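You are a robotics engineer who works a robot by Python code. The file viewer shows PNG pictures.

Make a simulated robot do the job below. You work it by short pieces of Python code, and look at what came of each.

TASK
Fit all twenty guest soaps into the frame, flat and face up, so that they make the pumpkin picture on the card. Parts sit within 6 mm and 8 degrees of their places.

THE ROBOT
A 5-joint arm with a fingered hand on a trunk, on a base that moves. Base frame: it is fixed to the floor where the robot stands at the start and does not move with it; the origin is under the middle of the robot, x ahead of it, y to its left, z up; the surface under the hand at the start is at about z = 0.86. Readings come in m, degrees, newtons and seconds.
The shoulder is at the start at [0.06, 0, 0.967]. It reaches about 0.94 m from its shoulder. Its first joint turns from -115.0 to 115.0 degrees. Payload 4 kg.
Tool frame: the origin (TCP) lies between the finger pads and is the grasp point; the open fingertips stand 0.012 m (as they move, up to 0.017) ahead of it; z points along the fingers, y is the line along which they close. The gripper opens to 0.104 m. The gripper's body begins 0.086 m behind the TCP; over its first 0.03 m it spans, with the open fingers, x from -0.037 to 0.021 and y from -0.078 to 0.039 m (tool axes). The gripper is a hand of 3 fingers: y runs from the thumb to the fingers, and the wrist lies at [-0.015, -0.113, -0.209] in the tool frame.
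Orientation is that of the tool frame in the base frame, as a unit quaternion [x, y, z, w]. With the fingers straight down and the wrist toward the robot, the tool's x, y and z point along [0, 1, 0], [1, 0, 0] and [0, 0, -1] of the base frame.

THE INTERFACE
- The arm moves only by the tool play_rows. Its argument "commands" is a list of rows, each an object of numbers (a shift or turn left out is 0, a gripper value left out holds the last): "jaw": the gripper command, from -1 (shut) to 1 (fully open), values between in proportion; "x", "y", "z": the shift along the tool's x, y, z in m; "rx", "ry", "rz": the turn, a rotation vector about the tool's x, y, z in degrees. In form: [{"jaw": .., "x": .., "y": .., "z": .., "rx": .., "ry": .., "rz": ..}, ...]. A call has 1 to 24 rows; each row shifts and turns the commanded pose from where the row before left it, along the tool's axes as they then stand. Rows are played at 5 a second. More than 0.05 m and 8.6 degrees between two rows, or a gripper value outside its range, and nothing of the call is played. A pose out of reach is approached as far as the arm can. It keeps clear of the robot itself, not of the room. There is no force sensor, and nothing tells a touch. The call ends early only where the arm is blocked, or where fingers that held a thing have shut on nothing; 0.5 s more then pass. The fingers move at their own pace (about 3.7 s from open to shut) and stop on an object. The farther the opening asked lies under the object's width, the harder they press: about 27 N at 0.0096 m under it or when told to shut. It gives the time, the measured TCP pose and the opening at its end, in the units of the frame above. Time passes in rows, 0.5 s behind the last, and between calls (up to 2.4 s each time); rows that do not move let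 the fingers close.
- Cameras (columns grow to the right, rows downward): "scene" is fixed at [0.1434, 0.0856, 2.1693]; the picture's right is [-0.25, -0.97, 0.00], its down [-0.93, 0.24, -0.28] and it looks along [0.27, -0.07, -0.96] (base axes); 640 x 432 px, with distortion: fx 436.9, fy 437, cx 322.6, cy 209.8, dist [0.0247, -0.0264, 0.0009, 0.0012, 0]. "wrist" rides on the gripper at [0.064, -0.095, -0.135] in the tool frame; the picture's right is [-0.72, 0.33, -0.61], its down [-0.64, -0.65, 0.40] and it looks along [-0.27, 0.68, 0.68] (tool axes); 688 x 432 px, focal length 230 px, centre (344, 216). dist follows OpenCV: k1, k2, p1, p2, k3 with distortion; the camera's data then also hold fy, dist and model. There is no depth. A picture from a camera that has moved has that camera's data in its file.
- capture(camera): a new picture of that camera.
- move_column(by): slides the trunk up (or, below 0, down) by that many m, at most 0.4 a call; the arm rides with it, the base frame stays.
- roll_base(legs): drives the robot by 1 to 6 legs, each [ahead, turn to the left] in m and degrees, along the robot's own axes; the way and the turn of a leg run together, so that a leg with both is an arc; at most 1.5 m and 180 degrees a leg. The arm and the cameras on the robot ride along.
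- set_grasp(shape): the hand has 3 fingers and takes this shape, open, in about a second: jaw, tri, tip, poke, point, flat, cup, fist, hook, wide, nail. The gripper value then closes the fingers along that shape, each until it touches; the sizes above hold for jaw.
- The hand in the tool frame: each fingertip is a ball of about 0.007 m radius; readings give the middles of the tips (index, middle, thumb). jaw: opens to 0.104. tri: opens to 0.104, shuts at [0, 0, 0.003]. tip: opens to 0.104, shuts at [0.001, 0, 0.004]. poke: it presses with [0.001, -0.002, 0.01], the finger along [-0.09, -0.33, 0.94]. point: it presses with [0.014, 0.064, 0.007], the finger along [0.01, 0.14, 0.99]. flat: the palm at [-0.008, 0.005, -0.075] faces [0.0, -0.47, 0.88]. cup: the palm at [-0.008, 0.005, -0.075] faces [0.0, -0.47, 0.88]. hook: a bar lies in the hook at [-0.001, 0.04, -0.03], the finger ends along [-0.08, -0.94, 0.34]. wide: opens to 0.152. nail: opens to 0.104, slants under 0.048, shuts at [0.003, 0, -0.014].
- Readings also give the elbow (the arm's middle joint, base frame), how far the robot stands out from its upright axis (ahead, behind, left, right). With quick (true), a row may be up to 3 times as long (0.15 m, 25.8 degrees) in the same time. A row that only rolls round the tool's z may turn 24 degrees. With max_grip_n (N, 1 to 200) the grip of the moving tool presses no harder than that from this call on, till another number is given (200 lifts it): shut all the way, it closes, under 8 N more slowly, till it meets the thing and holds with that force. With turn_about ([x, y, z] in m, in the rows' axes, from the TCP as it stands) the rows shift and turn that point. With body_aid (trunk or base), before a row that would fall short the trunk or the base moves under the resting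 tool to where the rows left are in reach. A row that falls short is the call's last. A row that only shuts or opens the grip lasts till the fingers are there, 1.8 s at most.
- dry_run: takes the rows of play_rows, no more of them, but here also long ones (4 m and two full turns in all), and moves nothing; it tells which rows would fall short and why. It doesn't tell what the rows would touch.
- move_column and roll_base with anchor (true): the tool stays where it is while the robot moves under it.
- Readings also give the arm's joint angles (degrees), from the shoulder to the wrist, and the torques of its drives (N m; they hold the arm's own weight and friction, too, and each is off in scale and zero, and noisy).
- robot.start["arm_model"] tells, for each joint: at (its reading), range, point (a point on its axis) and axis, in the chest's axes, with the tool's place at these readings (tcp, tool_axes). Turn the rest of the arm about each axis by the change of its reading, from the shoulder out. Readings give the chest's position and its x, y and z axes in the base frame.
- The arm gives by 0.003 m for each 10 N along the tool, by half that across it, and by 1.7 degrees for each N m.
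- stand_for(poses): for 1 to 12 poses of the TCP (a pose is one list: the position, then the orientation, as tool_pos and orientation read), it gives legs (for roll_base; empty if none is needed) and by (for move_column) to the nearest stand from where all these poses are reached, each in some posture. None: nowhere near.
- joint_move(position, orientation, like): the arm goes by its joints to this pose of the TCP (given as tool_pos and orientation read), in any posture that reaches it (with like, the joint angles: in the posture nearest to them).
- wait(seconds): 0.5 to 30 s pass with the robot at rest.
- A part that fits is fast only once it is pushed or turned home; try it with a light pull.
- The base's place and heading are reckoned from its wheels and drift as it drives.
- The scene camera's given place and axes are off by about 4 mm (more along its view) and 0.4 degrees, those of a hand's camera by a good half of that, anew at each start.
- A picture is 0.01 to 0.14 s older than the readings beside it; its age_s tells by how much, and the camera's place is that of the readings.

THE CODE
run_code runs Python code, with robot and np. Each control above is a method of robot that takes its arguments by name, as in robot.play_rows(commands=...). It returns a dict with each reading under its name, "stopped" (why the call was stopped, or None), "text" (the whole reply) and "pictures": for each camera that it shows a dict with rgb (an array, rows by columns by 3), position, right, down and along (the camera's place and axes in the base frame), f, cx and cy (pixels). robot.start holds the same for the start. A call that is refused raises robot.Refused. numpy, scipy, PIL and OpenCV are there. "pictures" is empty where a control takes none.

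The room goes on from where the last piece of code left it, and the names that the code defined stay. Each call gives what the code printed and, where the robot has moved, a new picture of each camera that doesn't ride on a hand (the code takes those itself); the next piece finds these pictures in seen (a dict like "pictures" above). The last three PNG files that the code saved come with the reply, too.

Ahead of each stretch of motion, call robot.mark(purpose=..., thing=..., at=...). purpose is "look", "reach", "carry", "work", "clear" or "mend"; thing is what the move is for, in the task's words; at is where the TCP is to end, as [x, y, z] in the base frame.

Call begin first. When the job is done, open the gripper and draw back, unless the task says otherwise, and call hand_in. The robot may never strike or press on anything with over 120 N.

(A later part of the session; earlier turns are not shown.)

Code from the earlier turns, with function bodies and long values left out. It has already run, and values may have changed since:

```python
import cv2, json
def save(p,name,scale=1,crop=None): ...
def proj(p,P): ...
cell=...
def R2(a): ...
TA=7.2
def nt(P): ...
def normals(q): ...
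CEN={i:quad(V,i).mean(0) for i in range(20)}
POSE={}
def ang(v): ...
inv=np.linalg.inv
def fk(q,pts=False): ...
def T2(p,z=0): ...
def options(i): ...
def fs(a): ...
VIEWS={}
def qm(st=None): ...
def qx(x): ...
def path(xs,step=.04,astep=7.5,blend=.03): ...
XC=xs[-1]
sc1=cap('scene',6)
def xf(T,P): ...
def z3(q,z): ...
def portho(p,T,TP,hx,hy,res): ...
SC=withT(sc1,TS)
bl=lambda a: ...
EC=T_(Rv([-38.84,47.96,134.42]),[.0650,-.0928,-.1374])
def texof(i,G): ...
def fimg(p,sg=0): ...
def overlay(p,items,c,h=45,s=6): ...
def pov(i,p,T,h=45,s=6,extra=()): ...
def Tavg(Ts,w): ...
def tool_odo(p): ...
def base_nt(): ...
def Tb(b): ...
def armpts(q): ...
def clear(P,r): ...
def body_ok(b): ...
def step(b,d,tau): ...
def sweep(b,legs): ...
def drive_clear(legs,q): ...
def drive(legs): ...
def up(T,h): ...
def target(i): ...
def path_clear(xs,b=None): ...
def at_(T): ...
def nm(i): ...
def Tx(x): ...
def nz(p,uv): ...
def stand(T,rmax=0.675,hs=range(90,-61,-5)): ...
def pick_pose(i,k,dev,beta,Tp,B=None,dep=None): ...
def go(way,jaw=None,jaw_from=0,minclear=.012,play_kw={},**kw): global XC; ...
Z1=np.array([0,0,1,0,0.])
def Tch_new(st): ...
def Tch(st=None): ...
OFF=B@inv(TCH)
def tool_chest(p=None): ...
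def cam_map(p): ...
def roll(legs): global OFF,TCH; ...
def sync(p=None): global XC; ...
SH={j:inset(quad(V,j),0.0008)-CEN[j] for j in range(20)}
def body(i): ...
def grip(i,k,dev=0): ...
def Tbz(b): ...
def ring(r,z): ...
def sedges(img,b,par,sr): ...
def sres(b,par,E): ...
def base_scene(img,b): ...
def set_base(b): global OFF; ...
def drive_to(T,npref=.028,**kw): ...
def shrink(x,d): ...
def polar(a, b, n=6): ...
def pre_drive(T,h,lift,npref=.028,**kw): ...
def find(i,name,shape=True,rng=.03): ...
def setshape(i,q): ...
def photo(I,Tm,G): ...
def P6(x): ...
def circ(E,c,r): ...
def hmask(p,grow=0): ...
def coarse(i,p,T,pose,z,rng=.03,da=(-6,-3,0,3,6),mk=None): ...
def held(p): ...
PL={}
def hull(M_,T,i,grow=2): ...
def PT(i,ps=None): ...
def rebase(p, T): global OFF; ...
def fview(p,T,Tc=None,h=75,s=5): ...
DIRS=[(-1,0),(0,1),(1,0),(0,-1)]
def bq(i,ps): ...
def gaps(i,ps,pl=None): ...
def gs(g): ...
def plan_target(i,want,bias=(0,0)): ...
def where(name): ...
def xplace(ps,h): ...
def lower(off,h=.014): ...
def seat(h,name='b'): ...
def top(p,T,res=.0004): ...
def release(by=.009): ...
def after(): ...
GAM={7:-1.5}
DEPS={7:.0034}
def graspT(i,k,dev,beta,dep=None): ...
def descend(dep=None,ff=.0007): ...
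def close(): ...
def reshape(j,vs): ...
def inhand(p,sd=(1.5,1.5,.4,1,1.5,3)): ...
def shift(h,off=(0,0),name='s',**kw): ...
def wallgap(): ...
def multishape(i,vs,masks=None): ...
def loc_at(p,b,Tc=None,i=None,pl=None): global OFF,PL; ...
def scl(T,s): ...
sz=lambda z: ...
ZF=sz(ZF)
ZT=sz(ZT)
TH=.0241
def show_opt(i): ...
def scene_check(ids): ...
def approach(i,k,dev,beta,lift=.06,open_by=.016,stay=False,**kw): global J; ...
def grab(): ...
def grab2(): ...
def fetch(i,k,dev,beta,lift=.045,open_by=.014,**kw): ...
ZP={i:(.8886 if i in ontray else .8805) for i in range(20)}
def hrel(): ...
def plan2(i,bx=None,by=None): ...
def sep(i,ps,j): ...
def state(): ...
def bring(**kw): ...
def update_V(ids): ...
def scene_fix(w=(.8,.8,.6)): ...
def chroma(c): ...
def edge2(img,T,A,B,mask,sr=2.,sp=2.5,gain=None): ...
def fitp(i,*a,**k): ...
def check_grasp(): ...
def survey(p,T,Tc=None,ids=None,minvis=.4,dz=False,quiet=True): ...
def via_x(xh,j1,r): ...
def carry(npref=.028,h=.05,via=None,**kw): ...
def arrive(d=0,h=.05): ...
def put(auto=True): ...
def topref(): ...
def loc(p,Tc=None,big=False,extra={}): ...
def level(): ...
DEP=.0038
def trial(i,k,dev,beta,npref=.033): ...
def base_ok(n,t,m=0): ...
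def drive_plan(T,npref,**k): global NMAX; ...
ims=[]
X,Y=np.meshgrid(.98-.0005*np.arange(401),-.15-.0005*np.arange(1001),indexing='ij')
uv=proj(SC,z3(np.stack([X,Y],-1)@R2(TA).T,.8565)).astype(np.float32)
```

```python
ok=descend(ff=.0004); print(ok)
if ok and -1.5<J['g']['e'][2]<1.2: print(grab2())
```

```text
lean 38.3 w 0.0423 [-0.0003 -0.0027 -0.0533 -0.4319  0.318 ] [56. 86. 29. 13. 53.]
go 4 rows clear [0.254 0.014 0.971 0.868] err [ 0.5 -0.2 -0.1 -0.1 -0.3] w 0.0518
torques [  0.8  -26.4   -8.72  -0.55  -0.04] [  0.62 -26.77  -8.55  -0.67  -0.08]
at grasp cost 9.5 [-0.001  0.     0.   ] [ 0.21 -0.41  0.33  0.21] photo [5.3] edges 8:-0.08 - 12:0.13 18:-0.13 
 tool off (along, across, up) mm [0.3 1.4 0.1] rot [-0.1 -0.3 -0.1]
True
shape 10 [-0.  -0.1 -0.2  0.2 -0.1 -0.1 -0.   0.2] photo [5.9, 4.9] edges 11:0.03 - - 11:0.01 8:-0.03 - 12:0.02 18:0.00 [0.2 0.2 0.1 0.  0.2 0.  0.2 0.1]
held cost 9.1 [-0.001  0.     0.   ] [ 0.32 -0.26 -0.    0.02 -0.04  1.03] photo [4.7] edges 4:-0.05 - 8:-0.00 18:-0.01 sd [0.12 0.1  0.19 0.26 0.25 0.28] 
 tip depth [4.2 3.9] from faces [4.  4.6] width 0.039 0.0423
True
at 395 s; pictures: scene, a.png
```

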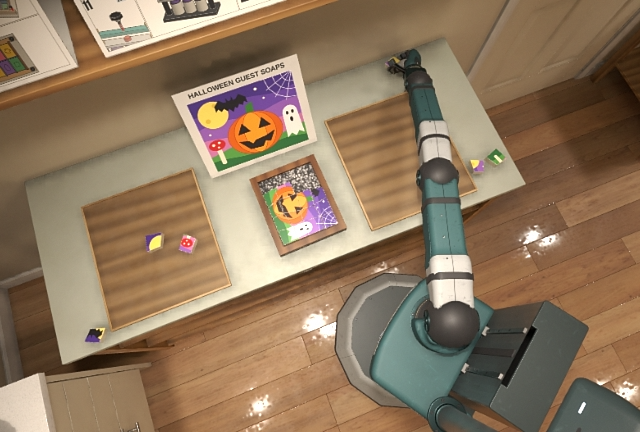

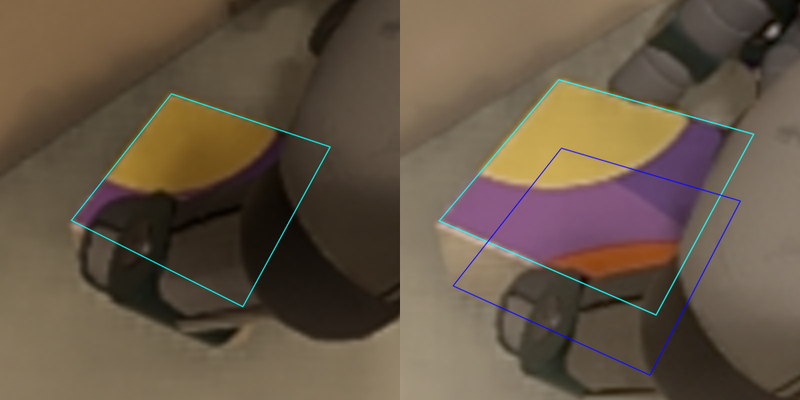

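```python
bring(npref=.03,h=.045,via=(72,.49))
```

```text
legs [[0.0, 55.88], [0.596, 0.0], [0.0, -30.0]] end [ 0.034  0.356 60.   ] a -42.3 r 0.510
drive clear [0.0229 0.1729 0.2356]
Traceback (most recent call last):
  File "code93", line 2, in <module>
    bring(npref=.03,h=.045,via=(72,.49))
    ~~~~~^^^^^^^^^^^^^^^^^^^^^^^^^^^^^^^
  File "code55", line 16, in bring
    Image.open('a.png').save('b.png'); carry(**kw); p,T=J['last']; survey(p,T,J['Tcn']); state(); plan2(J['i'])
                                       ~~~~~^^^^^^
  File "code69", line 10, in carry
    way=[x1]+(polar(x1,x) if abs(x[4]-x1[4])>90 or abs(qx(x)[0]-qx(x1)[0])>30 else [x]); c=drive_clear(legs,qx(x)); print('drive clear',c); assert c.min()>.03
                                                                                                                                                   ^^^^^^^^^^^
AssertionError
at 395 s; pictures: b.png
```

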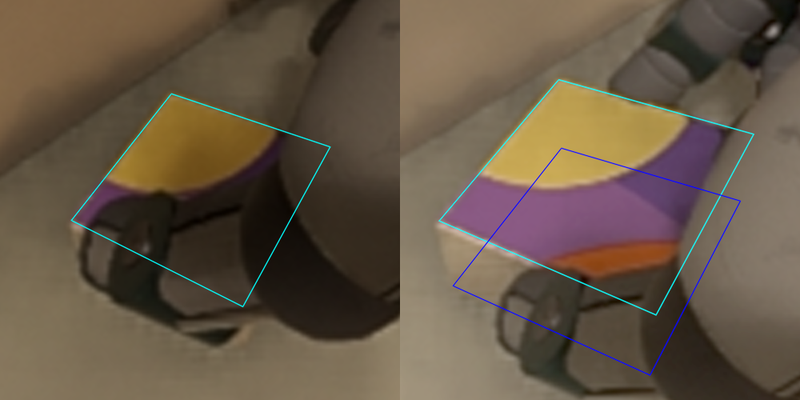

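```python
def bring(**kw):
    carry(**kw); p,T=J['last']; survey(p,T,J['Tcn']); state(); plan2(J['i'])
bring(npref=.03,h=.045,via=(70,.44))
if level(): put()
```

```text
legs [[0.0, 55.88], [0.596, 0.0], [0.0, -30.0]] end [ 0.034  0.356 60.   ] a -42.3 r 0.510
drive clear [0.0629 0.2208 0.1934]
go 10 rows clear [0.254 0.013 0.971 0.869] err [-0.   1.1 -0.5  0.2  0.4] w 0.0387
in hand [ 0.11  0.39 -0.05  0.    0.11 -1.16] photo [3.4] edges 4:0.15 - 8:-0.01 18:0.02 w 0.0387 -0.0585 tq [  0.79 -18.78  -6.08  -0.72  -0.14]
legs [[0.0, 55.88], [0.587, 0.0], [0.0, -30.0]] end [ 0.034  0.348 60.   ] a -41.8 r 0.504
rolled [[0.0, 55.88]] odo [ 0.0007  0.     54.4274] base [ 0.0348 -0.2388 90.4524] t 400.7
scene base [ 0.0337 -0.239  90.6683] diff [-0.0011 -0.0002  0.2158] sd 0.26 81
legs [[0.592, 0.0], [0.0, -30.582]] end [ 0.028  0.353 60.   ] a -41.8 r 0.512
rolled [[0.592, 0.0], [0.0, -30.582]] odo [  0.6021  -0.0021 -30.403 ] base [ 0.03    0.3632 59.1149] t 405.7
scene base [ 0.03    0.3614 59.2532] diff [-0.     -0.0018  0.1383] sd 0.24 110
go 11 rows clear [0.078 0.228 0.352 0.934] err [ 1.4 -0.1 -1.6  0.2 -0.1] w 0.0378
in hand [-0.05  0.77  0.11  0.11  0.02 -1.91] photo [5.3] edges - - 8:-0.04 17:-0.51 w 0.0378 -0.0585 tq [  0.65 -21.14  -6.73  -0.76  -0.15]
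loc [ 0.96 -1.48  0.04  0.03  0.08  0.4 ] 68:0.07 68:0.13 38:0.12 96:0.06 sd [0.16 0.27 0.23]
base [ 0.0285  0.3566 59.601 ]
tilt left [ 0.39  1.72 -0.13] [102.  54.  94. -19.  50.]
survey 14:[ 0.3 -0.2  1.1] 0 5 8:[0.1 0.5 0.1] 11
state 15:[-1. -1. -0.] 7:[-0.2 -1.9  0. ] 12:[ 0.2 -0.3 -1.3] 13:[ 0.3 -0.2  1.1] 18:[-0.2 -0.2 -0.2] 14:[-0.3 -0.8 -1. ] 0:[ 0.2 -1.5  0.3] 6:[ 0.3 -2.5 -0.6] 1:[ 1.4 -2.5 -0.6] 2:[ 1.5 -1.9  0.8] 5:[ 2.1 -1.7 -0.3] 19:[-0.3 -0.4  0.6] 8:[-0.9 -0.8  1.2] 11:[-1.2 -1.4  0.6]
nominal N(1.0,1.4) L(1.7,1.4) yaw 0.2 target N(0.5,1.5) L(1.7,1.9)
way in [1.  2.2] N(2.8,3.7) L(2.8,3.0)
go 3 rows clear [0.13  0.319 0.357 0.905] err [-1.3 -0.2  0.3 -0.1  0.1] w 0.0381
in hand [-0.03  0.27  0.19  0.35 -0.07 -0.8 ] photo [5.6] edges 4:0.01 - 8:-0.01 18:-0.05 w 0.0381 -0.0585 tq [  0.58 -21.68  -6.89  -0.78  -0.05]
loc [ 0.04 -0.18  0.08  0.1   0.03  0.01] 78:0.08 54:0.16 30:0.06 115:0.07 sd [0.13 0.23 0.17]
soap: off target [2.28 1.24 0.84] height 16.7 tilt [-1.4  1. ] N(2.2,2.4) L(4.3,3.8)
go 1 rows clear [0.13  0.321 0.357 0.903] err [ 0.   0.7 -0.4  0.1 -0. ] w 0.038
in hand [-0.02  0.28  0.28  0.53 -0.54 -1.11] photo [6.0] edges 4:-0.04 - 8:0.01 18:-0.06 w 0.038 -0.0585 tq [  0.82 -20.85  -6.5   -0.76  -0.06]
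loc [ 0.   -0.39  0.07  0.02 -0.01  0.02] 78:0.08 52:0.17 22:0.05 119:0.07 sd [0.14 0.24 0.16]
soap: off target [ 0.15 -0.62 -0.32] height 14.2 tilt [-0.9  0.3] N(-0.2,1.0) L(1.7,2.1)
loc [ 0.2   0.97 -0.27  0.08  0.07  0.04] 100:0.08 52:0.18 24:0.04 119:0.06 sd [0.14 0.25 0.16]
survey 10:[ 0.2  1.  -0.9 -0.6 -0.4 -1.3]
survey 14 0 5 8 11 10:[-0.1  0.8 -0.3]
placed 10 cost 12 from target [ 0.1   0.16 -0.57] from nominal [-0.8  -1.84 -0.41] N(0.5,1.9) L(1.5,2.2) w 0.0473
state 15:[-1. -1. -0.] 7:[-0.2 -1.9  0. ] 12:[ 0.2 -0.3 -1.3] 13:[ 0.3 -0.2  1.1] 18:[-0.2 -0.2 -0.2] 14:[-0.1 -0.8 -0.9] 0:[ 0.2 -1.5  0.2] 6:[ 0.3 -2.5 -0.6] 1:[ 1.4 -2.5 -0.6] 2:[ 1.5 -1.9  0.8] 5:[ 2.1 -1.8 -0.2] 19:[-0.3 -0.4  0.6] 8:[-0.8 -0.7  1.2] 11:[-1.1 -1.3  0.7] 10:[-0.8 -1.8 -0.4]
at 411 s; pictures: scene, a.png
```

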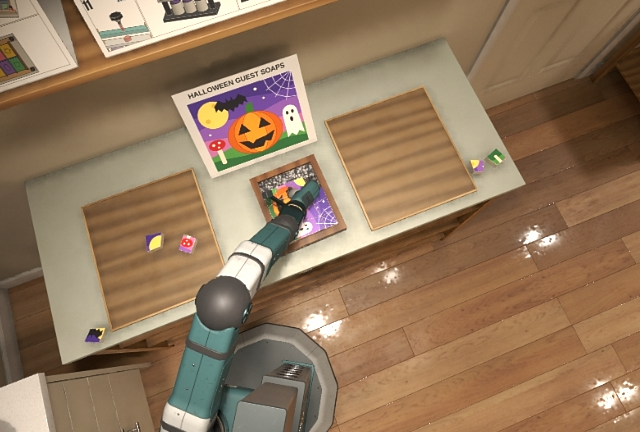

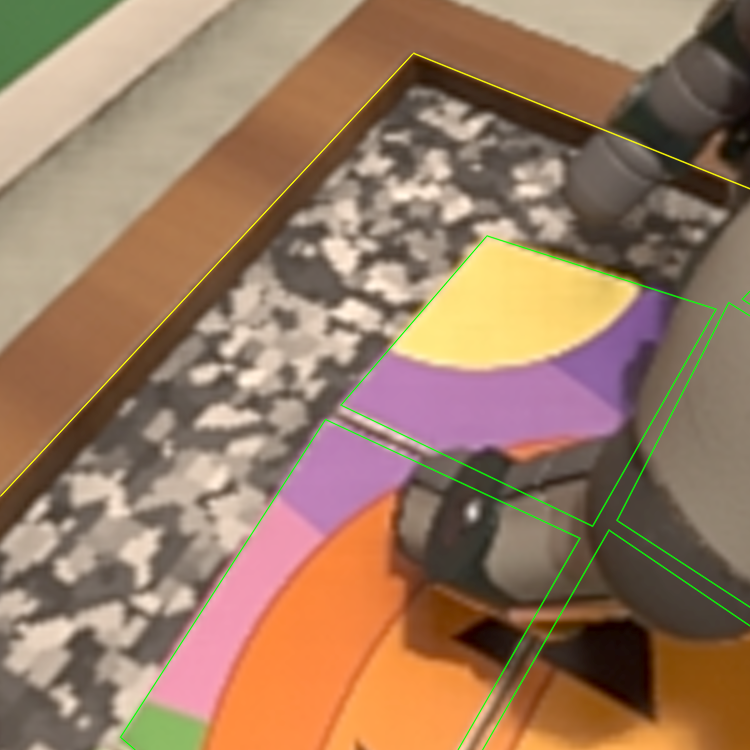

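```python
update_V(list(PL))
print(scene_check([9,16,4,17,3]))
```

```text
inset 1.06
scene change {9: 2, 16: 1, 4: 2, 17: 2, 3: 1}
None
at 411 s; pictures: none, as the robot has not moved
```

```python
p,T=J['last']; 
p,T=J['last']
save(top(p,T),'a.png')
s=robot.capture(camera='scene')['pictures']['scene']
from PIL import Image
Image.fromarray(s['rgb']).resize((1600,1080),Image.LANCZOS).save('b.png')
for i in [9,16,4,17,3]: print(i,cell[i],POSE[i],ZP[i],CEN[i],(SH[i]*1000).round(1).tolist())
print(DIRS,TH,ZT-ZF,DEP,DEPS,GAM)
```

```text
9 (0, 1) [  0.3101   0.7139 162.1218] 0.8805 [0.0682 0.0424] [[18.8, 17.7], [18.8, -25.5], [-15.7, -16.5], [-21.3, 25.1]]
16 (3, 0) [   0.5385   -0.5768 -154.002 ] 0.8805 [-0.0656  0.0886] [[23.6, 20.4], [18.5, -19.1], [-21.4, -24.6], [-21.4, 20.4]]
4 (2, 0) [  0.5031   0.4174 151.6828] 0.8886 [-0.0191  0.0898] [[23.8, 19.1], [22.1, -17.1], [-25.8, -20.1], [-20.7, 19.1]]
17 (1, 0) [ 0.5261 -0.5095 76.2357] 0.8805 [0.023  0.0896] [[13.0, 19.3], [21.3, -19.6], [-17.8, -16.9], [-16.2, 19.3]]
3 (0, 0) [ 0.5355  0.5141 -1.1601] 0.8886 [0.0645 0.0873] [[22.4, 21.7], [22.4, -25.0], [-18.0, -17.5], [-26.3, 21.7]]
[(-1, 0), (0, 1), (1, 0), (0, -1)] 0.0241 0.010162217226136305 0.0038 {7: 0.0034} {7: -1.5, 5: 0.6}
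at 411 s; pictures: a.png, b.png
```

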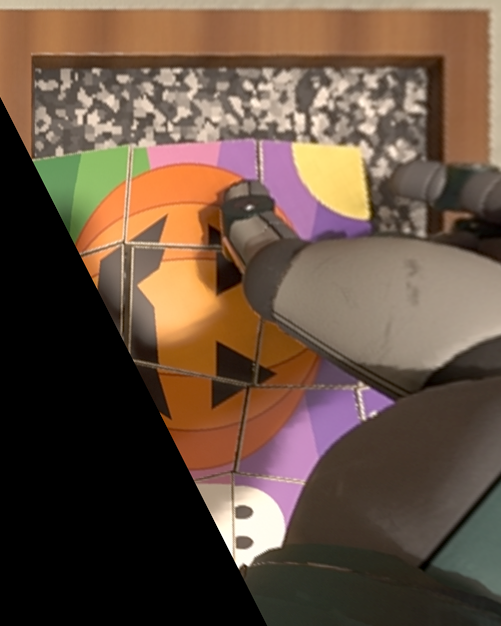

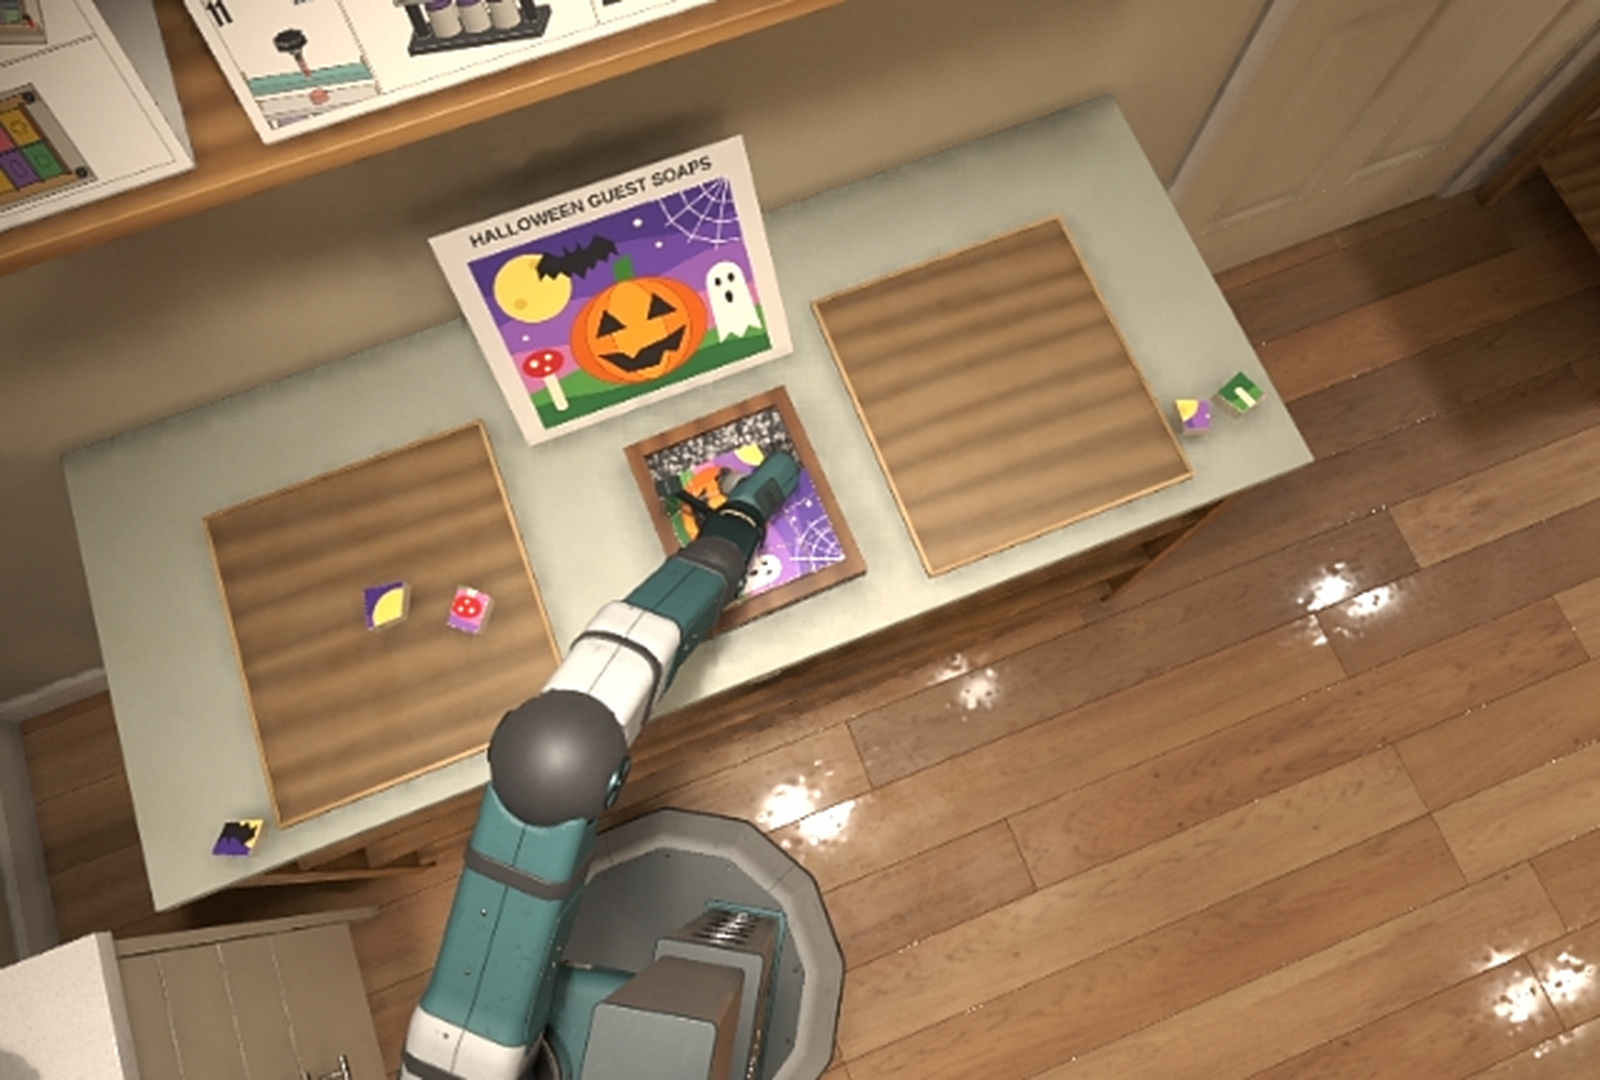

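```python
for o in options(9): print(9,'c%.1f k%d dev%d b%d w%.3f wedge%.0f'%o[:6],'|',fs(o[6]),'|',fs(o[7]))
trial(9,3,5,-8); trial(9,3,0,-10); trial(9,1,-5,8); trial(9,1,0,12); trial(9,1,-3,12)
```

```text
9 c4.1 k3 dev5 b-8 w0.042 wedge4 | n0.03 t0.23 h90 a47 r0.64 F | n0.03 t0.03 h90 a-16 r0.47 -
9 c4.5 k1 dev-5 b8 w0.042 wedge4 | n0.03 t-0.01 h90 a58 r0.59 - | n0.03 t-0.05 h80 a-5 r0.67 F
-- 9 3 5 -8
legs [[0.0, 30.328], [-0.131, 0.0]] end [ 0.028  0.226 90.   ] a 46.8 r 0.646
[ 43.  63.  57.  98. 167.] [0.5179 0.3921 0.0822 0.8683]
legs [[-0.193, 0.0]] end [ 0.028  0.033 90.   ] a -16.4 r 0.474
[106.  36. 107.  -0. -13.] [0.1003 0.2798 0.6724 0.8894]
-- 9 3 0 -10
legs [[0.002, -9.0]] end [ 0.029  0.358 50.672] a 39.3 r 0.538
[ 11.  45.  91.  82. 164.] [0.5046 0.386  0.0929 0.8683]
legs [[0.0, 39.328], [-0.243, 0.0], [0.0, -10.0]] end [ 0.029  0.115 80.   ] a -23.9 r 0.490
[104.  38. 103.   1. -16.] [0.1006 0.2788 0.5909 0.8894]
-- 9 1 -5 8
legs [[0.0, 30.328], [-0.375, 0.0]] end [ 0.028 -0.018 90.   ] a 57.7 r 0.607
[32. 56. 71. 15. 13.] [0.4983 0.4822 0.1283 0.8683]
legs [[-0.032, -12.0]] end [ 0.025 -0.05  78.   ] a -5.5 r 0.681
[  83.   72.   37.  109. -167.] [0.0877 0.1692 0.756  0.8894]
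-- 9 1 0 12
no stand
-- 9 1 -3 12
legs [[0.0, 30.328], [-0.46, 0.0], [0.0, -55.0]] end [ 0.028 -0.103 35.   ] a 64.7 r 0.678
[-30.  72.  39.  30.  19.] [0.4803 0.479  0.1319 0.8684]
legs [[0.007, 12.0]] end [ 0.033 -0.098 47.   ] a 1.5 r 0.645
[  46.   62.   57.   99. -161.] [0.0834 0.1663 0.8123 0.8894]
at 411 s; pictures: none, as the robot has not moved
```

```python
sync(J['last'][0])
for dev in (0,2,3,4):
    x,b,w=pick_pose(9,3,dev,-10,T2(POSE[9],ZP[9])); x1=XC+.045*Z1
    way=[x1]+polar(x1,x+.06*Z1); xs=path([XC]+way)
    print(dev,b,w,qx(x).round(0),len(xs),path_clear(xs),path_clear(xs[3:]))
    G,w=graspT(9,3,dev,b); drive_plan(target(9)@G,.03,wn=.015)
B=OFF@Tch()
for x in xs: 
    T_x=B@fk(qx(x)); P,r=armpts(qx(x)); P=xf(B,P)
    print(qx(x).round(0),nt(T_x[:3,3]).round(3),T_x[2,3].round(3),T_x[:3,2].round(2),(P[:,2]-r).min().round(3))
print([grip(9,k,0)[1:] for k in range(4)], [ang(n) for n in normals(body(9))])
```

```text
0 -11.08209351533388 0.041671260609292674 [ 22.  53.  89.  77. 162.] 24 [0.0911 0.234  0.0957 0.9035] [0.0911 0.234  0.0957 0.9283]
legs [[0.0, 30.328], [-0.225, 0.0], [0.0, -10.0]] end [ 0.028  0.132 80.   ] a -25.3 r 0.497
2 -12.966144589059539 0.0416975384931418 [ 22.  53.  88.  78. 159.] 24 [0.0914 0.2335 0.0983 0.9035] [0.0914 0.2335 0.0983 0.9283]
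legs [[0.0, 30.328], [-0.219, 0.0], [0.0, -10.0]] end [ 0.028  0.138 80.   ] a -25.5 r 0.497
3 -13.93071733787788 0.041729816740230664 [ 22.  53.  88.  78. 158.] 24 [0.0916 0.2332 0.0996 0.9035] [0.0916 0.2332 0.0996 0.9283]
legs [[0.0, 30.328], [-0.216, 0.0], [0.0, -10.0]] end [ 0.028  0.141 80.   ] a -25.7 r 0.497
4 -14.912195774522985 0.041774914021158766 [ 22.  54.  87.  78. 156.] 24 [0.0918 0.2329 0.1009 0.9035] [0.0918 0.2329 0.1009 0.9283]
legs [[0.0, 30.328], [-0.214, 0.0], [0.0, -10.0]] end [ 0.028  0.143 80.   ] a -25.8 r 0.497
[102.  52.  96. -18.  51.] [ 0.595 -0.026] 0.915 [ 0.58  0.17 -0.8 ] 0.903
[102.  49.  96. -16.  51.] [ 0.595 -0.026] 0.934 [ 0.58  0.17 -0.8 ] 0.923
[100.  45.  98. -12.  54.] [ 0.602 -0.006] 0.961 [ 0.57  0.2  -0.79] 0.948
[97. 44. 98. -7. 58.] [0.616 0.03 ] 0.963 [ 0.55  0.27 -0.79] 0.947
[94. 43. 98. -2. 62.] [0.63  0.066] 0.964 [ 0.53  0.33 -0.78] 0.946
[91. 42. 97.  3. 66.] [0.644 0.102] 0.966 [ 0.5   0.38 -0.78] 0.945
[87. 41. 97.  8. 70.] [0.654 0.139] 0.967 [ 0.47  0.43 -0.77] 0.943
[84. 40. 97. 12. 75.] [0.658 0.178] 0.968 [ 0.43  0.47 -0.77] 0.942
[81. 40. 97. 17. 79.] [0.661 0.216] 0.969 [ 0.4   0.51 -0.76] 0.941
[77. 39. 96. 22. 84.] [0.664 0.255] 0.97 [ 0.36  0.54 -0.76] 0.94
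[74. 39. 95. 27. 88.] [0.662 0.293] 0.971 [ 0.32  0.57 -0.76] 0.939
[70. 38. 95. 32. 93.] [0.654 0.331] 0.971 [ 0.27  0.59 -0.76] 0.938
[67. 38. 95. 36. 98.] [0.646 0.369] 0.97 [ 0.23  0.6  -0.77] 0.937
[ 63.  38.  94.  41. 103.] [0.637 0.406] 0.97 [ 0.18  0.6  -0.78] 0.936
[ 59.  38.  93.  46. 108.] [0.622 0.442] 0.969 [ 0.14  0.6  -0.79] 0.935
[ 55.  38.  93.  50. 113.] [0.604 0.475] 0.967 [ 0.09  0.58 -0.81] 0.934
[ 51.  39.  93.  55. 118.] [0.585 0.509] 0.965 [ 0.04  0.56 -0.83] 0.934
[ 47.  39.  92.  60. 123.] [0.563 0.541] 0.963 [-0.01  0.53 -0.85] 0.933
[ 43.  40.  92.  64. 129.] [0.536 0.568] 0.959 [-0.06  0.49 -0.87] 0.932
[ 39.  41.  91.  69. 135.] [0.509 0.595] 0.956 [-0.1   0.43 -0.9 ] 0.931
[ 34.  42.  91.  73. 140.] [0.48 0.62] 0.952 [-0.15  0.36 -0.92] 0.931
[ 30.  44.  90.  77. 147.] [0.447 0.64 ] 0.947 [-0.19  0.27 -0.94] 0.93
[ 25.  45.  90.  82. 153.] [0.414 0.659] 0.943 [-0.22  0.17 -0.96] 0.929
[ 22.  47.  89.  84. 156.] [0.397 0.669] 0.94 [-0.23  0.12 -0.97] 0.928
[(np.float64(3.8530376590673665), np.float64(0.03758649986262589), np.float64(7.706075318134709)), (np.float64(-102.64683356520389), np.float64(0.041671260609292674), np.float64(4.181249070459231)), (np.float64(-176.14696234093265), np.float64(0.03758649986262589), np.float64(7.706075318134709)), (np.float64(77.35316643479612), np.float64(0.041671260609292674), np.float64(4.181249070459231))] [np.float64(0.0), np.float64(-104.7374581004335), np.float64(-172.29392468186526), np.float64(79.44379097002572)]
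at 411 s; pictures: none, as the robot has not moved
```

```python
sync(J['last'][0]); approach(9,3,1.5,-12,lift=.045,open_by=.014,stay=True)
save(np.uint8(255*(J['f']['p']['rgb']/255)**.7),'b.png',2)
```

```text
go 23 rows clear [0.091 0.234 0.098 0.903] err [-0.2 -0.1 -0.1 -0.3  0.3] w 0.0541
find 9 cost 18.7 vis 1.00 [-0.003 -0.004  0.   ] [-0.0235 -0.2613 -0.3874 -0.536 ] photo [7.1] edges 14:-0.02 13:0.01 12:0.03 12:-0.00 sd [0.5  0.22 0.45 0.68] [ 0.7 -0.4 -0.8  0.4  0.   0.1  0.3 -0. ]
at 416 s; pictures: scene, a.png, b.png
```

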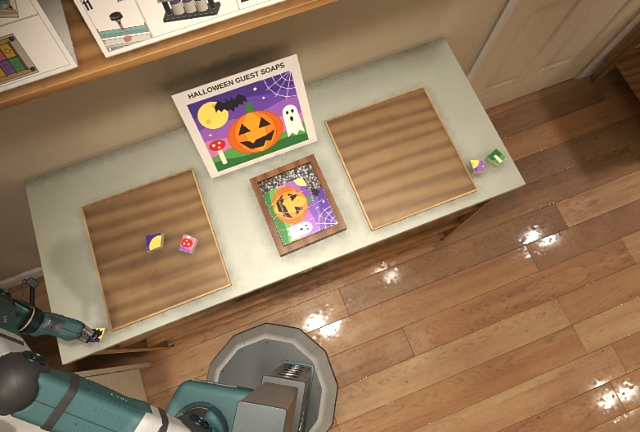

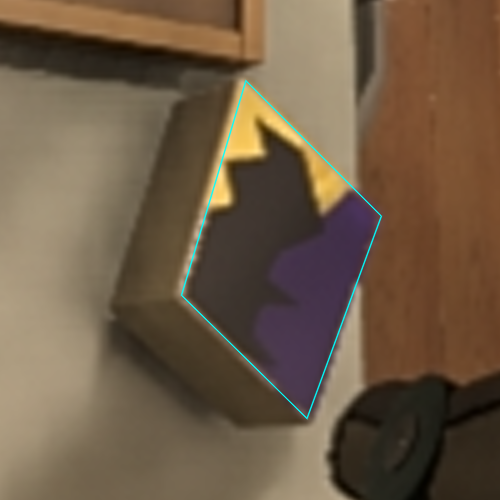

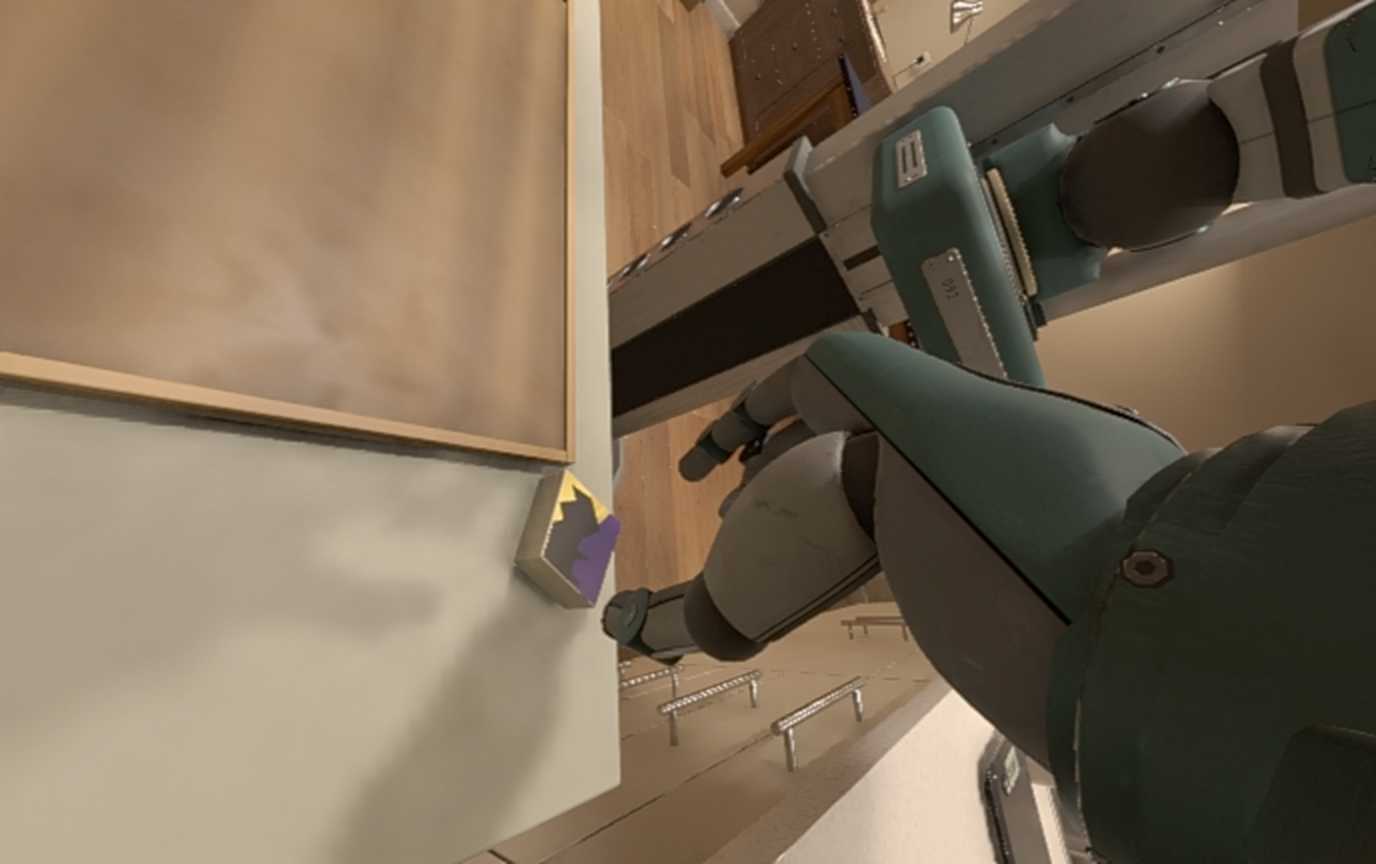

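```python
f=J['f']; T=f['T']
d=T[:3,:3]@np.array([(575/2-344)/230,(463/2-216)/230,1]); 
for z in (.868,.872,.876):
    P=T[:3,3]+d*(z-T[2,3])/d[2]
    G,w=graspT(9,3,1.5,-12); tip=xf(f['Tp']@G,np.array([0.001,.035,.004]))
    print(nt(P),nt(tip),np.linalg.norm((P-tip)[:2]),tip[2])
if np.linalg.norm((P-tip)[:2])>.014: print(grab())
```

```text
[0.3894 0.6259] [0.373  0.6367] 0.01965267901597048 0.8754669854918978
[0.3923 0.6272] [0.373  0.6367] 0.021507061485683293 0.8754669854918978
[0.3951 0.6285] [0.373  0.6367] 0.023638277542256378 0.8754669854918978
lean -12.1 w 0.0414 [-0.0049  0.0013 -0.0607  0.1701  0.3725] [ 22.  52.  90.  76. 160.]
go 4 rows clear [0.5   0.383 0.097 0.868] err [ 0.9 -0.5  0.7  0.3 -0.2] w 0.0541
torques [  0.85 -19.04  -6.05   0.96  -0.1 ] [  0.96 -19.94  -5.27   0.88  -0.07]
at grasp cost 22.3 [0. 0. 0.] [-0.52 -0.01  0.49 -0.2 ] photo [10.6] edges 3:0.04 6:-0.07 16:0.02 7:0.26 
 tool off (along, across, up) mm [-1.2  0.9  0.6] rot [ 0.1 -0.2 -0.3]
shape 9 [ 0.1  0.2 -0.1  0.5  0.2  0.3 -0.2  0.3] photo [7.0, 10.3] edges 11:-0.07 13:0.05 13:0.01 11:-0.12 2:0.06 6:-0.05 16:0.03 8:0.12 [ 0.1 -0.5 -0.2 -0.3 -0.2 -0.1  0.2 -0.1]
held cost 22.9 [-0.001 -0.001  0.   ] [ 0.76 -0.4  -0.05 -0.11  0.22  0.5 ] photo [10.4] edges 3:0.15 - 16:-0.00 7:0.06 sd [0.18 0.17 0.19 0.27 0.22 0.34] 
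 tip depth [4.3 3. ] from faces [4.7 5.8] width 0.0365 0.0414
True
at 419 s; pictures: scene, a.png
```

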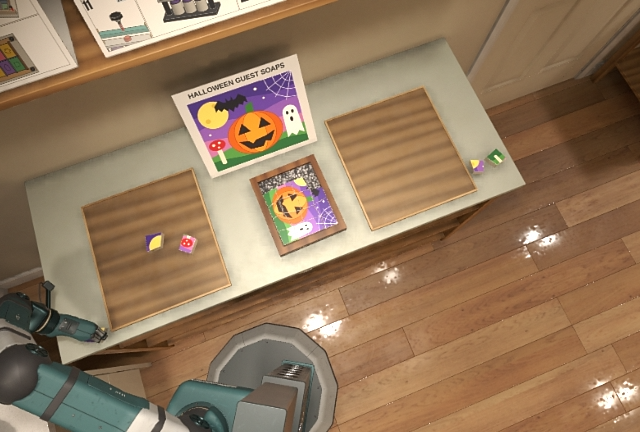

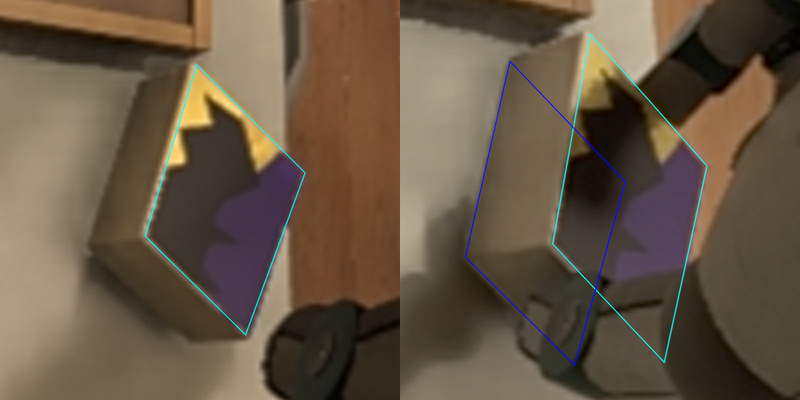

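```python
i=9; G=J['Tc']@inv(EC); Tt=target(i)@G; sync()
way,d=pre_drive(Tt,.045,.07,.03); xs=path([XC]+way); B=OFF@Tch()
P=np.array([xf(B,x[:3]) for x in xs]); print(len(xs),nt(P)[:,0].min(),P[3:,2].min(), [round(float(np.degrees(np.arccos(-(B@fk(qx(x)))[2,2])))) for x in xs])
bring(npref=.03,h=.045); plan2(9,-.7,-2.0); print(level(),hrel())
```

```text
legs [[0.0, 30.328], [-0.207, 0.0], [0.0, -15.0]] end [ 0.028  0.15  75.   ] a -26.6 r 0.496
drawn in by 0.0
24 0.3947188922242223 0.9470907546886198 [12, 12, 13, 17, 22, 26, 30, 34, 36, 38, 38, 37, 36, 33, 30, 27, 23, 18, 14, 9, 6, 6, 10, 12]
legs [[0.0, 30.328], [-0.207, 0.0], [0.0, -15.0]] end [ 0.028  0.15  75.   ] a -26.6 r 0.496
drawn in by 0.0
go 23 rows clear [0.135 0.267 0.098 0.868] err [ 0.5  0.6  1.4 -0.1 -0.2] w 0.0365
in hand [ 0.35  0.05 -0.03 -0.1   0.1   1.25] photo [9.3] edges - - 9:0.03 4:0.17 w 0.0365 -0.0584 tq [  0.53 -18.81  -6.98  -0.34  -0.11]
legs [[0.0, 30.328], [-0.199, 0.0], [0.0, -15.0]] end [ 0.028  0.158 75.   ] a -27.3 r 0.500
rolled [[0.0, 30.328]] odo [-0.     -0.0001 29.8127] base [ 0.0283  0.3568 90.5281] t 426.0
scene base [ 0.03    0.3613 90.084 ] diff [ 0.0016  0.0045 -0.4441] sd 0.26 111
legs [[-0.204, 0.0], [0.0, -15.262]] end [ 0.031  0.157 75.   ] a -27.3 r 0.497
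rolled [[-0.204, 0.0], [0.0, -15.262]] odo [ -0.2056   0.0015 -14.9963] base [ 0.0291  0.1549 74.7405] t 428.6
scene base [ 0.0299  0.154  74.6117] diff [ 0.0008 -0.0009 -0.1288] sd 0.40 52
in hand [-0.09  0.07  0.11 -0.06 -0.05 -0.42] photo [9.3] edges 2:-0.24 - 16:-0.08 2:0.11 w 0.0365 -0.0584 tq [  0.6  -18.83  -6.69  -0.5   -0.13]
loc [ 0.64 -0.83 -0.21 -0.07  0.15  0.13] 64:0.10 76:0.08 78:0.10 141:0.04 sd [0.08 0.2  0.07]
base [ 0.0297  0.1521 74.7915]
tilt left [ 0.11  0.55 -0.03] [102.  45. 101.  -5. -21.]
survey 14 0 6:[0.1 0.5 0.1] 1 2 5 19:[ 0.  -0.5  1. ] 8 11 10
state 15:[-1. -1. -0.] 7:[-0.2 -1.9  0. ] 12:[ 0.2 -0.3 -1.3] 13:[ 0.3 -0.2  1.1] 18:[-0.2 -0.2 -0.2] 14:[ 0.1 -0.9 -0.1] 0:[ 0.  -1.6 -0. ] 6:[ 0.3 -2.1 -0.5] 1:[ 1.5 -2.1 -0.2] 2:[ 1.7 -2.1  0. ] 5:[ 2.1 -1.8 -0.3] 19:[-0.3 -0.9  1.6] 8:[-0.7 -0.6  1.5] 11:[-1.1 -1.4  0.4] 10:[-0.9 -2.  -0.2]
nominal R(1.6,2.6) N(1.5,1.4) L(1.2,1.0) yaw 1.2 target R(1.9,2.9) N(1.2,1.0) L(1.9,1.5)
way in [1.  2.4] R(0.9,1.9) N(3.7,3.5) L(3.2,2.8)
nominal R(1.6,2.6) N(1.5,1.4) L(1.2,1.0) yaw 1.2 target R(2.3,3.3) N(1.1,0.9) L(1.5,1.1)
way in [1.4 2.4] R(0.9,1.9) N(3.7,3.5) L(3.2,2.8)
True 0.013376358488940681
at 429 s; pictures: scene, a.png
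```

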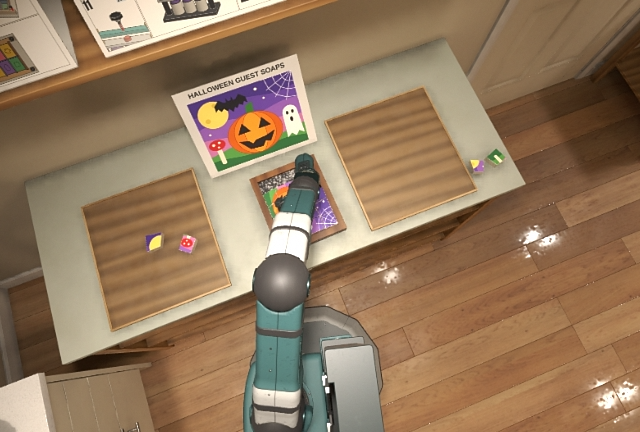

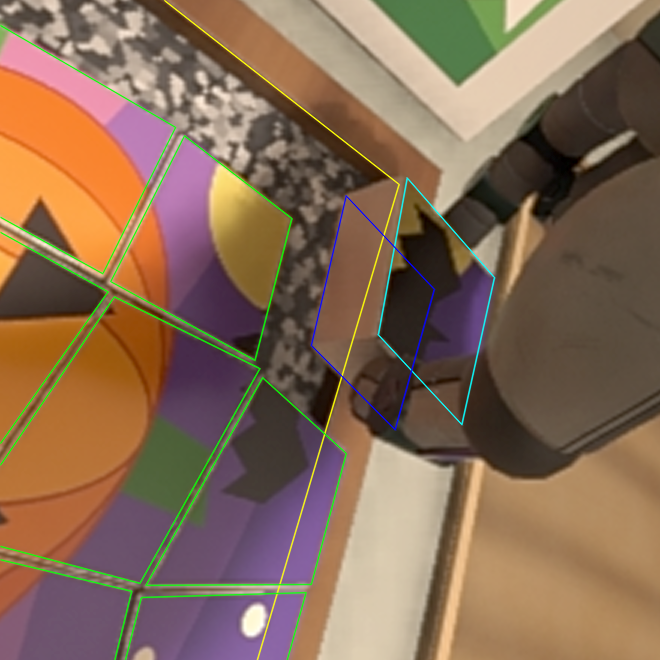

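```python
put()
```

```text
go 3 rows clear [0.107 0.278 0.555 0.906] err [-1.3  1.6 -1.1 -0.  -0.1] w 0.0365
in hand [-0.23  0.03  0.03 -0.05  0.43 -0.6 ] photo [9.3] edges 3:0.49 - 16:-0.09 5:-0.18 w 0.0365 -0.0584 tq [  0.53 -20.24  -6.61  -0.42  -0.07]
loc [ 0.69  1.25 -0.25 -0.04  0.11  0.1 ] 40:0.13 64:0.10 68:0.08 141:0.07 sd [0.07 0.17 0.06]
soap: off target [ 0.81  1.29 -0.18] height 14.3 tilt [-0.9  0.7] R(1.4,2.6) N(2.4,2.4) L(2.4,2.2)
go 1 rows clear [0.107 0.279 0.555 0.904] err [-0.1 -0.7  1.3  0.2  0.2] w 0.0365
in hand [-0.23  0.01 -0.   -0.11  0.56 -0.67] photo [9.2] edges 3:0.34 - 16:-0.07 5:0.01 w 0.0365 -0.0584 tq [  0.45 -20.13  -6.42  -0.53  -0.06]
loc [ 0.3   0.01 -0.03 -0.02  0.11 -0.02] 40:0.13 64:0.10 68:0.09 141:0.06 sd [0.07 0.17 0.06]
soap: off target [ 0.45  0.53 -0.28] height 14.6 tilt [-0.8  0.8] R(1.7,3.0) N(1.6,1.6) L(2.0,1.7)
loc [ 0.22  0.02 -0.08 -0.03  0.1   0.  ] 46:0.08 64:0.10 68:0.08 152:0.06 sd [0.07 0.16 0.06]
survey 9:[ 0.   0.3  1.3  0.7 -1.1  0.2]
survey 14 0 6 1 2 5 19 8 11 10 9:[0.5 0.6 1.5]
placed 9 cost 15 from target [-1.05  0.12 -1.78] from nominal [-1.75 -1.88 -0.6 ] R(2.8,5.2) N(0.2,1.2) L(0.6,1.1) w 0.0458
state 15:[-1. -1. -0.] 7:[-0.2 -1.9  0. ] 12:[ 0.2 -0.3 -1.3] 13:[ 0.3 -0.2  1.1] 18:[-0.2 -0.2 -0.2] 14:[ 0.  -0.9 -0.2] 0:[ 0.  -1.5  0. ] 6:[ 0.3 -2.1 -0.3] 1:[ 1.5 -2.2 -0.1] 2:[ 1.6 -2.1 -0. ] 5:[ 2.1 -1.9 -0.4] 19:[-0.3 -0.9  1.6] 8:[-0.7 -0.6  1.5] 11:[-1.1 -1.5  0.4] 10:[-1.2 -1.8 -0.8] 9:[-1.7 -1.9 -0.6]
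at 431 s; pictures: scene, a.png
```

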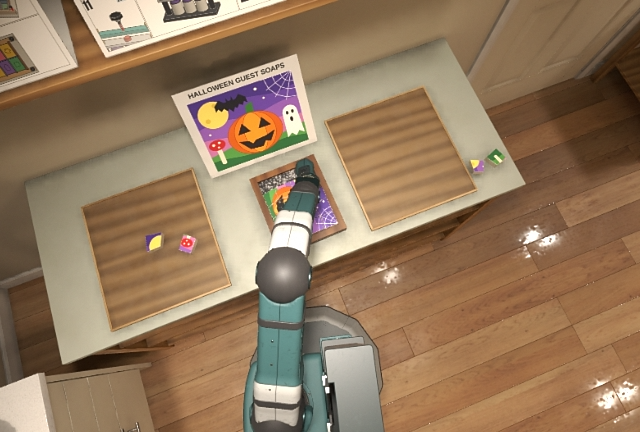

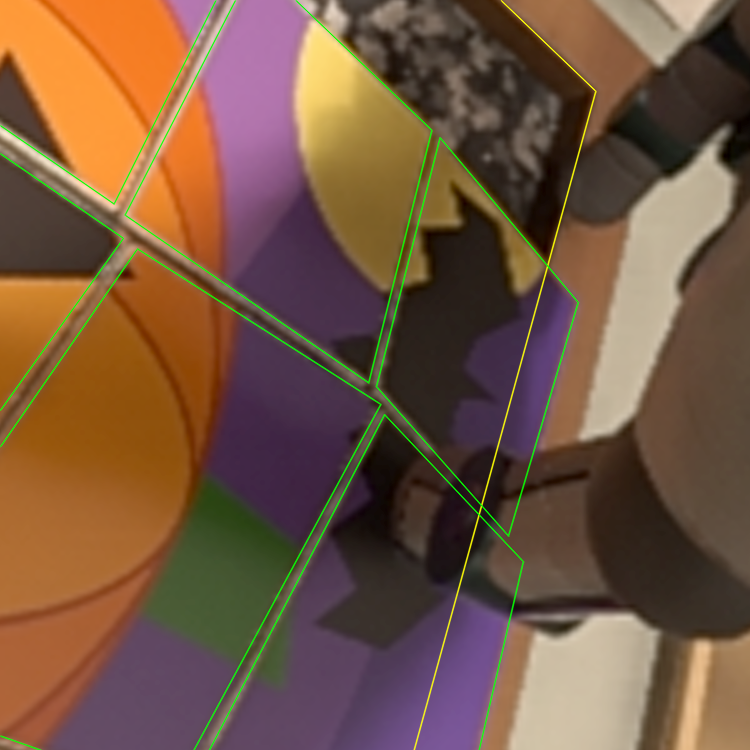

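```python
update_V(list(PL)); scene_check([16,4,17,3])
for i in (3,17,4,16):
    for o in options(i): print(i,'c%.1f k%d dev%d b%d w%.3f wedge%.0f'%o[:6],'|',fs(o[6]),'|',fs(o[7]))
print([round(float(ang(n)),1) for n in normals(body(3))],[round(float(grip(3,k,0)[1]),1) for k in range(4)])
for a in [(0,5,26),(0,3,30),(0,0,32),(0,0,36),(3,-5,-22),(3,-2,-22),(3,0,-26)]: trial(3,*a)
```

```text
inset 1.06
scene change {16: 1, 4: 2, 17: 2, 3: 1}
3 c7.6 k3 dev-5 b-22 w0.044 wedge12 | n0.03 t-0.16 h90 a44 r0.65 - | n0.04 t0.31 h70 a-36 r0.59 -
3 c9.2 k0 dev5 b26 w0.045 wedge12 | n0.03 t-0.02 h90 a33 r0.54 - | n0.04 t0.45 h60 a-47 r0.65 -
17 c3.6 k3 dev0 b8 w0.038 wedge4 | n0.04 t-0.51 h90 a-13 r0.56 F | n0.04 t-0.21 h90 a10 r0.50 -
17 c5.9 k1 dev0 b8 w0.038 wedge4 | n0.04 t-0.56 h90 a-13 r0.31 - | n0.04 t-0.12 h20 a10 r0.67 F
4 c5.3 k1 dev0 b-8 w0.038 wedge4 | n0.03 t-0.25 h90 a46 r0.63 - | n0.04 t0.06 h35 a-7 r0.67 F
4 c8.4 k3 dev-5 b-14 w0.039 wedge4 | n0.04 t0.02 h25 a33 r0.67 F | n0.04 t0.17 h85 a-19 r0.52 -
16 c2.7 k3 dev0 b6 w0.043 wedge8 | n0.04 t-0.07 h45 a-59 r0.60 - | n0.04 t-0.16 h90 a14 r0.51 -
16 c11.4 k2 dev-5 b-30 w0.043 wedge7 | n0.03 t-0.50 h80 a-23 r0.32 - | n0.04 t-0.56 h15 a49 r0.67 -
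[0.0, -101.7, -167.7, 90.0] [6.1, -95.8, -173.9, 84.2]
-- 3 0 5 26
legs [[0.0, 15.126], [-0.178, 0.0]] end [ 0.03  -0.026 90.   ] a 33.0 r 0.546
[57. 48. 89. -1. 39.] [0.2042 0.2769 0.389  0.8764]
legs [[0.477, 0.0], [0.0, -35.0]] end [ 0.03   0.452 55.   ] a -47.0 r 0.653
[102.  66.  53.  17.  39.] [0.0844 0.2787 0.2643 0.8894]
-- 3 0 3 30
legs [[0.0, 15.126], [-0.2, 0.0]] end [ 0.03  -0.048 90.   ] a 34.3 r 0.550
[56. 50. 88. -4. 44.] [0.1994 0.278  0.3959 0.8764]
legs [[0.472, 0.0], [0.0, -30.0]] end [ 0.03   0.424 60.   ] a -45.6 r 0.630
[106.  62.  63.   9.  44.] [0.0856 0.28   0.2895 0.8894]
-- 3 0 0 32
legs [[0.0, 15.126], [-0.18, 0.0]] end [ 0.03  -0.027 90.   ] a 32.9 r 0.533
[57. 48. 92. -8. 46.] [0.1968 0.2802 0.3958 0.8763]
legs [[0.477, 0.0], [0.0, -35.0]] end [ 0.03  0.45 55.  ] a -47.0 r 0.638
[102.  64.  59.   9.  46.] [0.0873 0.2819 0.2658 0.8893]
-- 3 0 0 36
legs [[0.0, 15.126], [-0.224, 0.0]] end [ 0.03  -0.071 90.   ] a 35.7 r 0.551
[54. 51. 87. -8. 50.] [0.1927 0.2804 0.4056 0.8763]
legs [[0.466, 0.0], [0.0, -30.0]] end [ 0.03   0.395 60.   ] a -44.2 r 0.597
[104.  57.  74.  -1.  50.] [0.0874 0.2819 0.3185 0.8893]
-- 3 3 -5 -22
legs [[0.0, 15.126], [-0.311, 0.0]] end [ 0.03  -0.159 90.   ] a 44.4 r 0.653
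[ 46.  64.  54.  20. -34.] [0.2283 0.3177 0.3822 0.8763]
legs [[0.47, 0.0], [0.0, -20.0]] end [ 0.03   0.312 70.   ] a -35.6 r 0.599
[106.  54.  74.  10. -34.] [0.0602 0.2317 0.3971 0.8894]
-- 3 3 -2 -22
legs [[0.0, 15.126], [-0.36, 0.0], [0.0, -10.0]] end [ 0.03  -0.207 80.   ] a 47.4 r 0.681
[ 33.  72.  38.  28. -34.] [0.2267 0.3196 0.3817 0.8763]
legs [[0.0, 10.0], [0.473, 0.0], [0.0, -20.0]] end [ 0.03   0.266 70.   ] a -32.6 r 0.573
[103.  50.  82.   6. -34.] [0.0601 0.233  0.4425 0.8894]
-- 3 3 0 -26
legs [[0.0, 15.126], [-0.331, 0.0]] end [ 0.03  -0.178 90.   ] a 45.6 r 0.659
[ 44.  66.  51.  19. -39.] [0.2256 0.3208 0.3779 0.8763]
legs [[0.475, 0.0], [0.0, -20.0]] end [ 0.03   0.296 70.   ] a -34.3 r 0.582
[104.  52.  79.   5. -39.] [0.0601 0.2336 0.4122 0.8893]
at 431 s; pictures: none, as the robot has not moved
```

```python
print(fetch(3,0,1,34,npref=.03))
```

```text
legs [[0.0, 15.126], [-0.217, 0.0]] end [ 0.03  -0.065 90.   ] a 35.3 r 0.552
drawn in by 0.02
go 17 rows clear [0.033 0.172 0.385 0.905] err [-0.5 -0.7 -0.7 -0.1 -0. ] w 0.058
legs [[0.0, 15.126], [-0.217, 0.0]] end [ 0.03  -0.065 90.   ] a 35.3 r 0.552
rolled [[0.0, 15.126]] odo [-0.001  -0.0004 14.4291] base [ 0.0304  0.1513 89.8082] t 436.6
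scene base [ 0.0299  0.154  89.4341] diff [-0.0005  0.0027 -0.3741] sd 0.28 102
legs [[-0.219, 0.0]] end [ 0.028 -0.066 89.584] a 35.3 r 0.553
rolled [[-0.219, 0.0]] odo [-0.217   0.0003 -0.0115] base [ 0.0281 -0.0635 89.5719] t 438.6
scene base [ 0.0277 -0.0621 89.5933] diff [-0.0003  0.0015  0.0214] sd 0.29 75
lean 33.653609388274276 offset [ 0.0137 -0.0145 -0.0649  0.2834 -0.2956]
find 3 cost 15.6 vis 0.78 [-0.002 -0.002  0.   ] [-0.2182 -0.2665 -0.7278  0.1029] photo [7.8] edges 17:0.00 - 4:-0.01 18:0.00 sd [0.38 0.25 0.45 0.73] [ 0.4  0.1  0.2 -0.   0.2  0.  -0.1  0.2]
lean 34.5 w 0.0451 [ 0.0117 -0.0123 -0.0647 -0.1934  0.5679] [ 55.  58.  86. -13.  49.]
go 5 rows clear [0.194 0.282 0.404 0.876] err [-0.3  0.7 -0.4  0.1  0.1] w 0.058
torques [  0.38 -21.15  -6.83  -0.55  -0.09] [  0.69 -22.54  -6.51  -0.67  -0.08]
at grasp cost 13.2 [ 0.    -0.001  0.   ] [-0.16 -0.46  0.05 -0.14] photo [8.0] edges 10:-0.01 - 17:0.04 22:-0.00 
 tool off (along, across, up) mm [-0.4  1.1  0.2] rot [-0.   0.1 -0.1]
shape 3 [-0.   0.  -0.1  0.  -0.1  0.   0.   0.1] photo [7.8, 8.0] edges 17:0.02 - 4:-0.01 18:-0.00 10:0.00 - 17:-0.00 22:0.01 [ 0.  -0.1  0.2  0.   0.2  0.   0.1  0. ]
held cost 12.9 [-0.002  0.001  0.   ] [ 0.28 -0.39  0.01  0.03 -0.03  0.73] photo [7.4] edges 5:-0.09 - 9:0.07 23:0.00 sd [0.12 0.09 0.19 0.26 0.24 0.2 ] 
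 tip depth [4.2 2.8] from faces [4.1 5.6] width 0.0406 0.0451
True
at 441 s; pictures: scene, a.png
```

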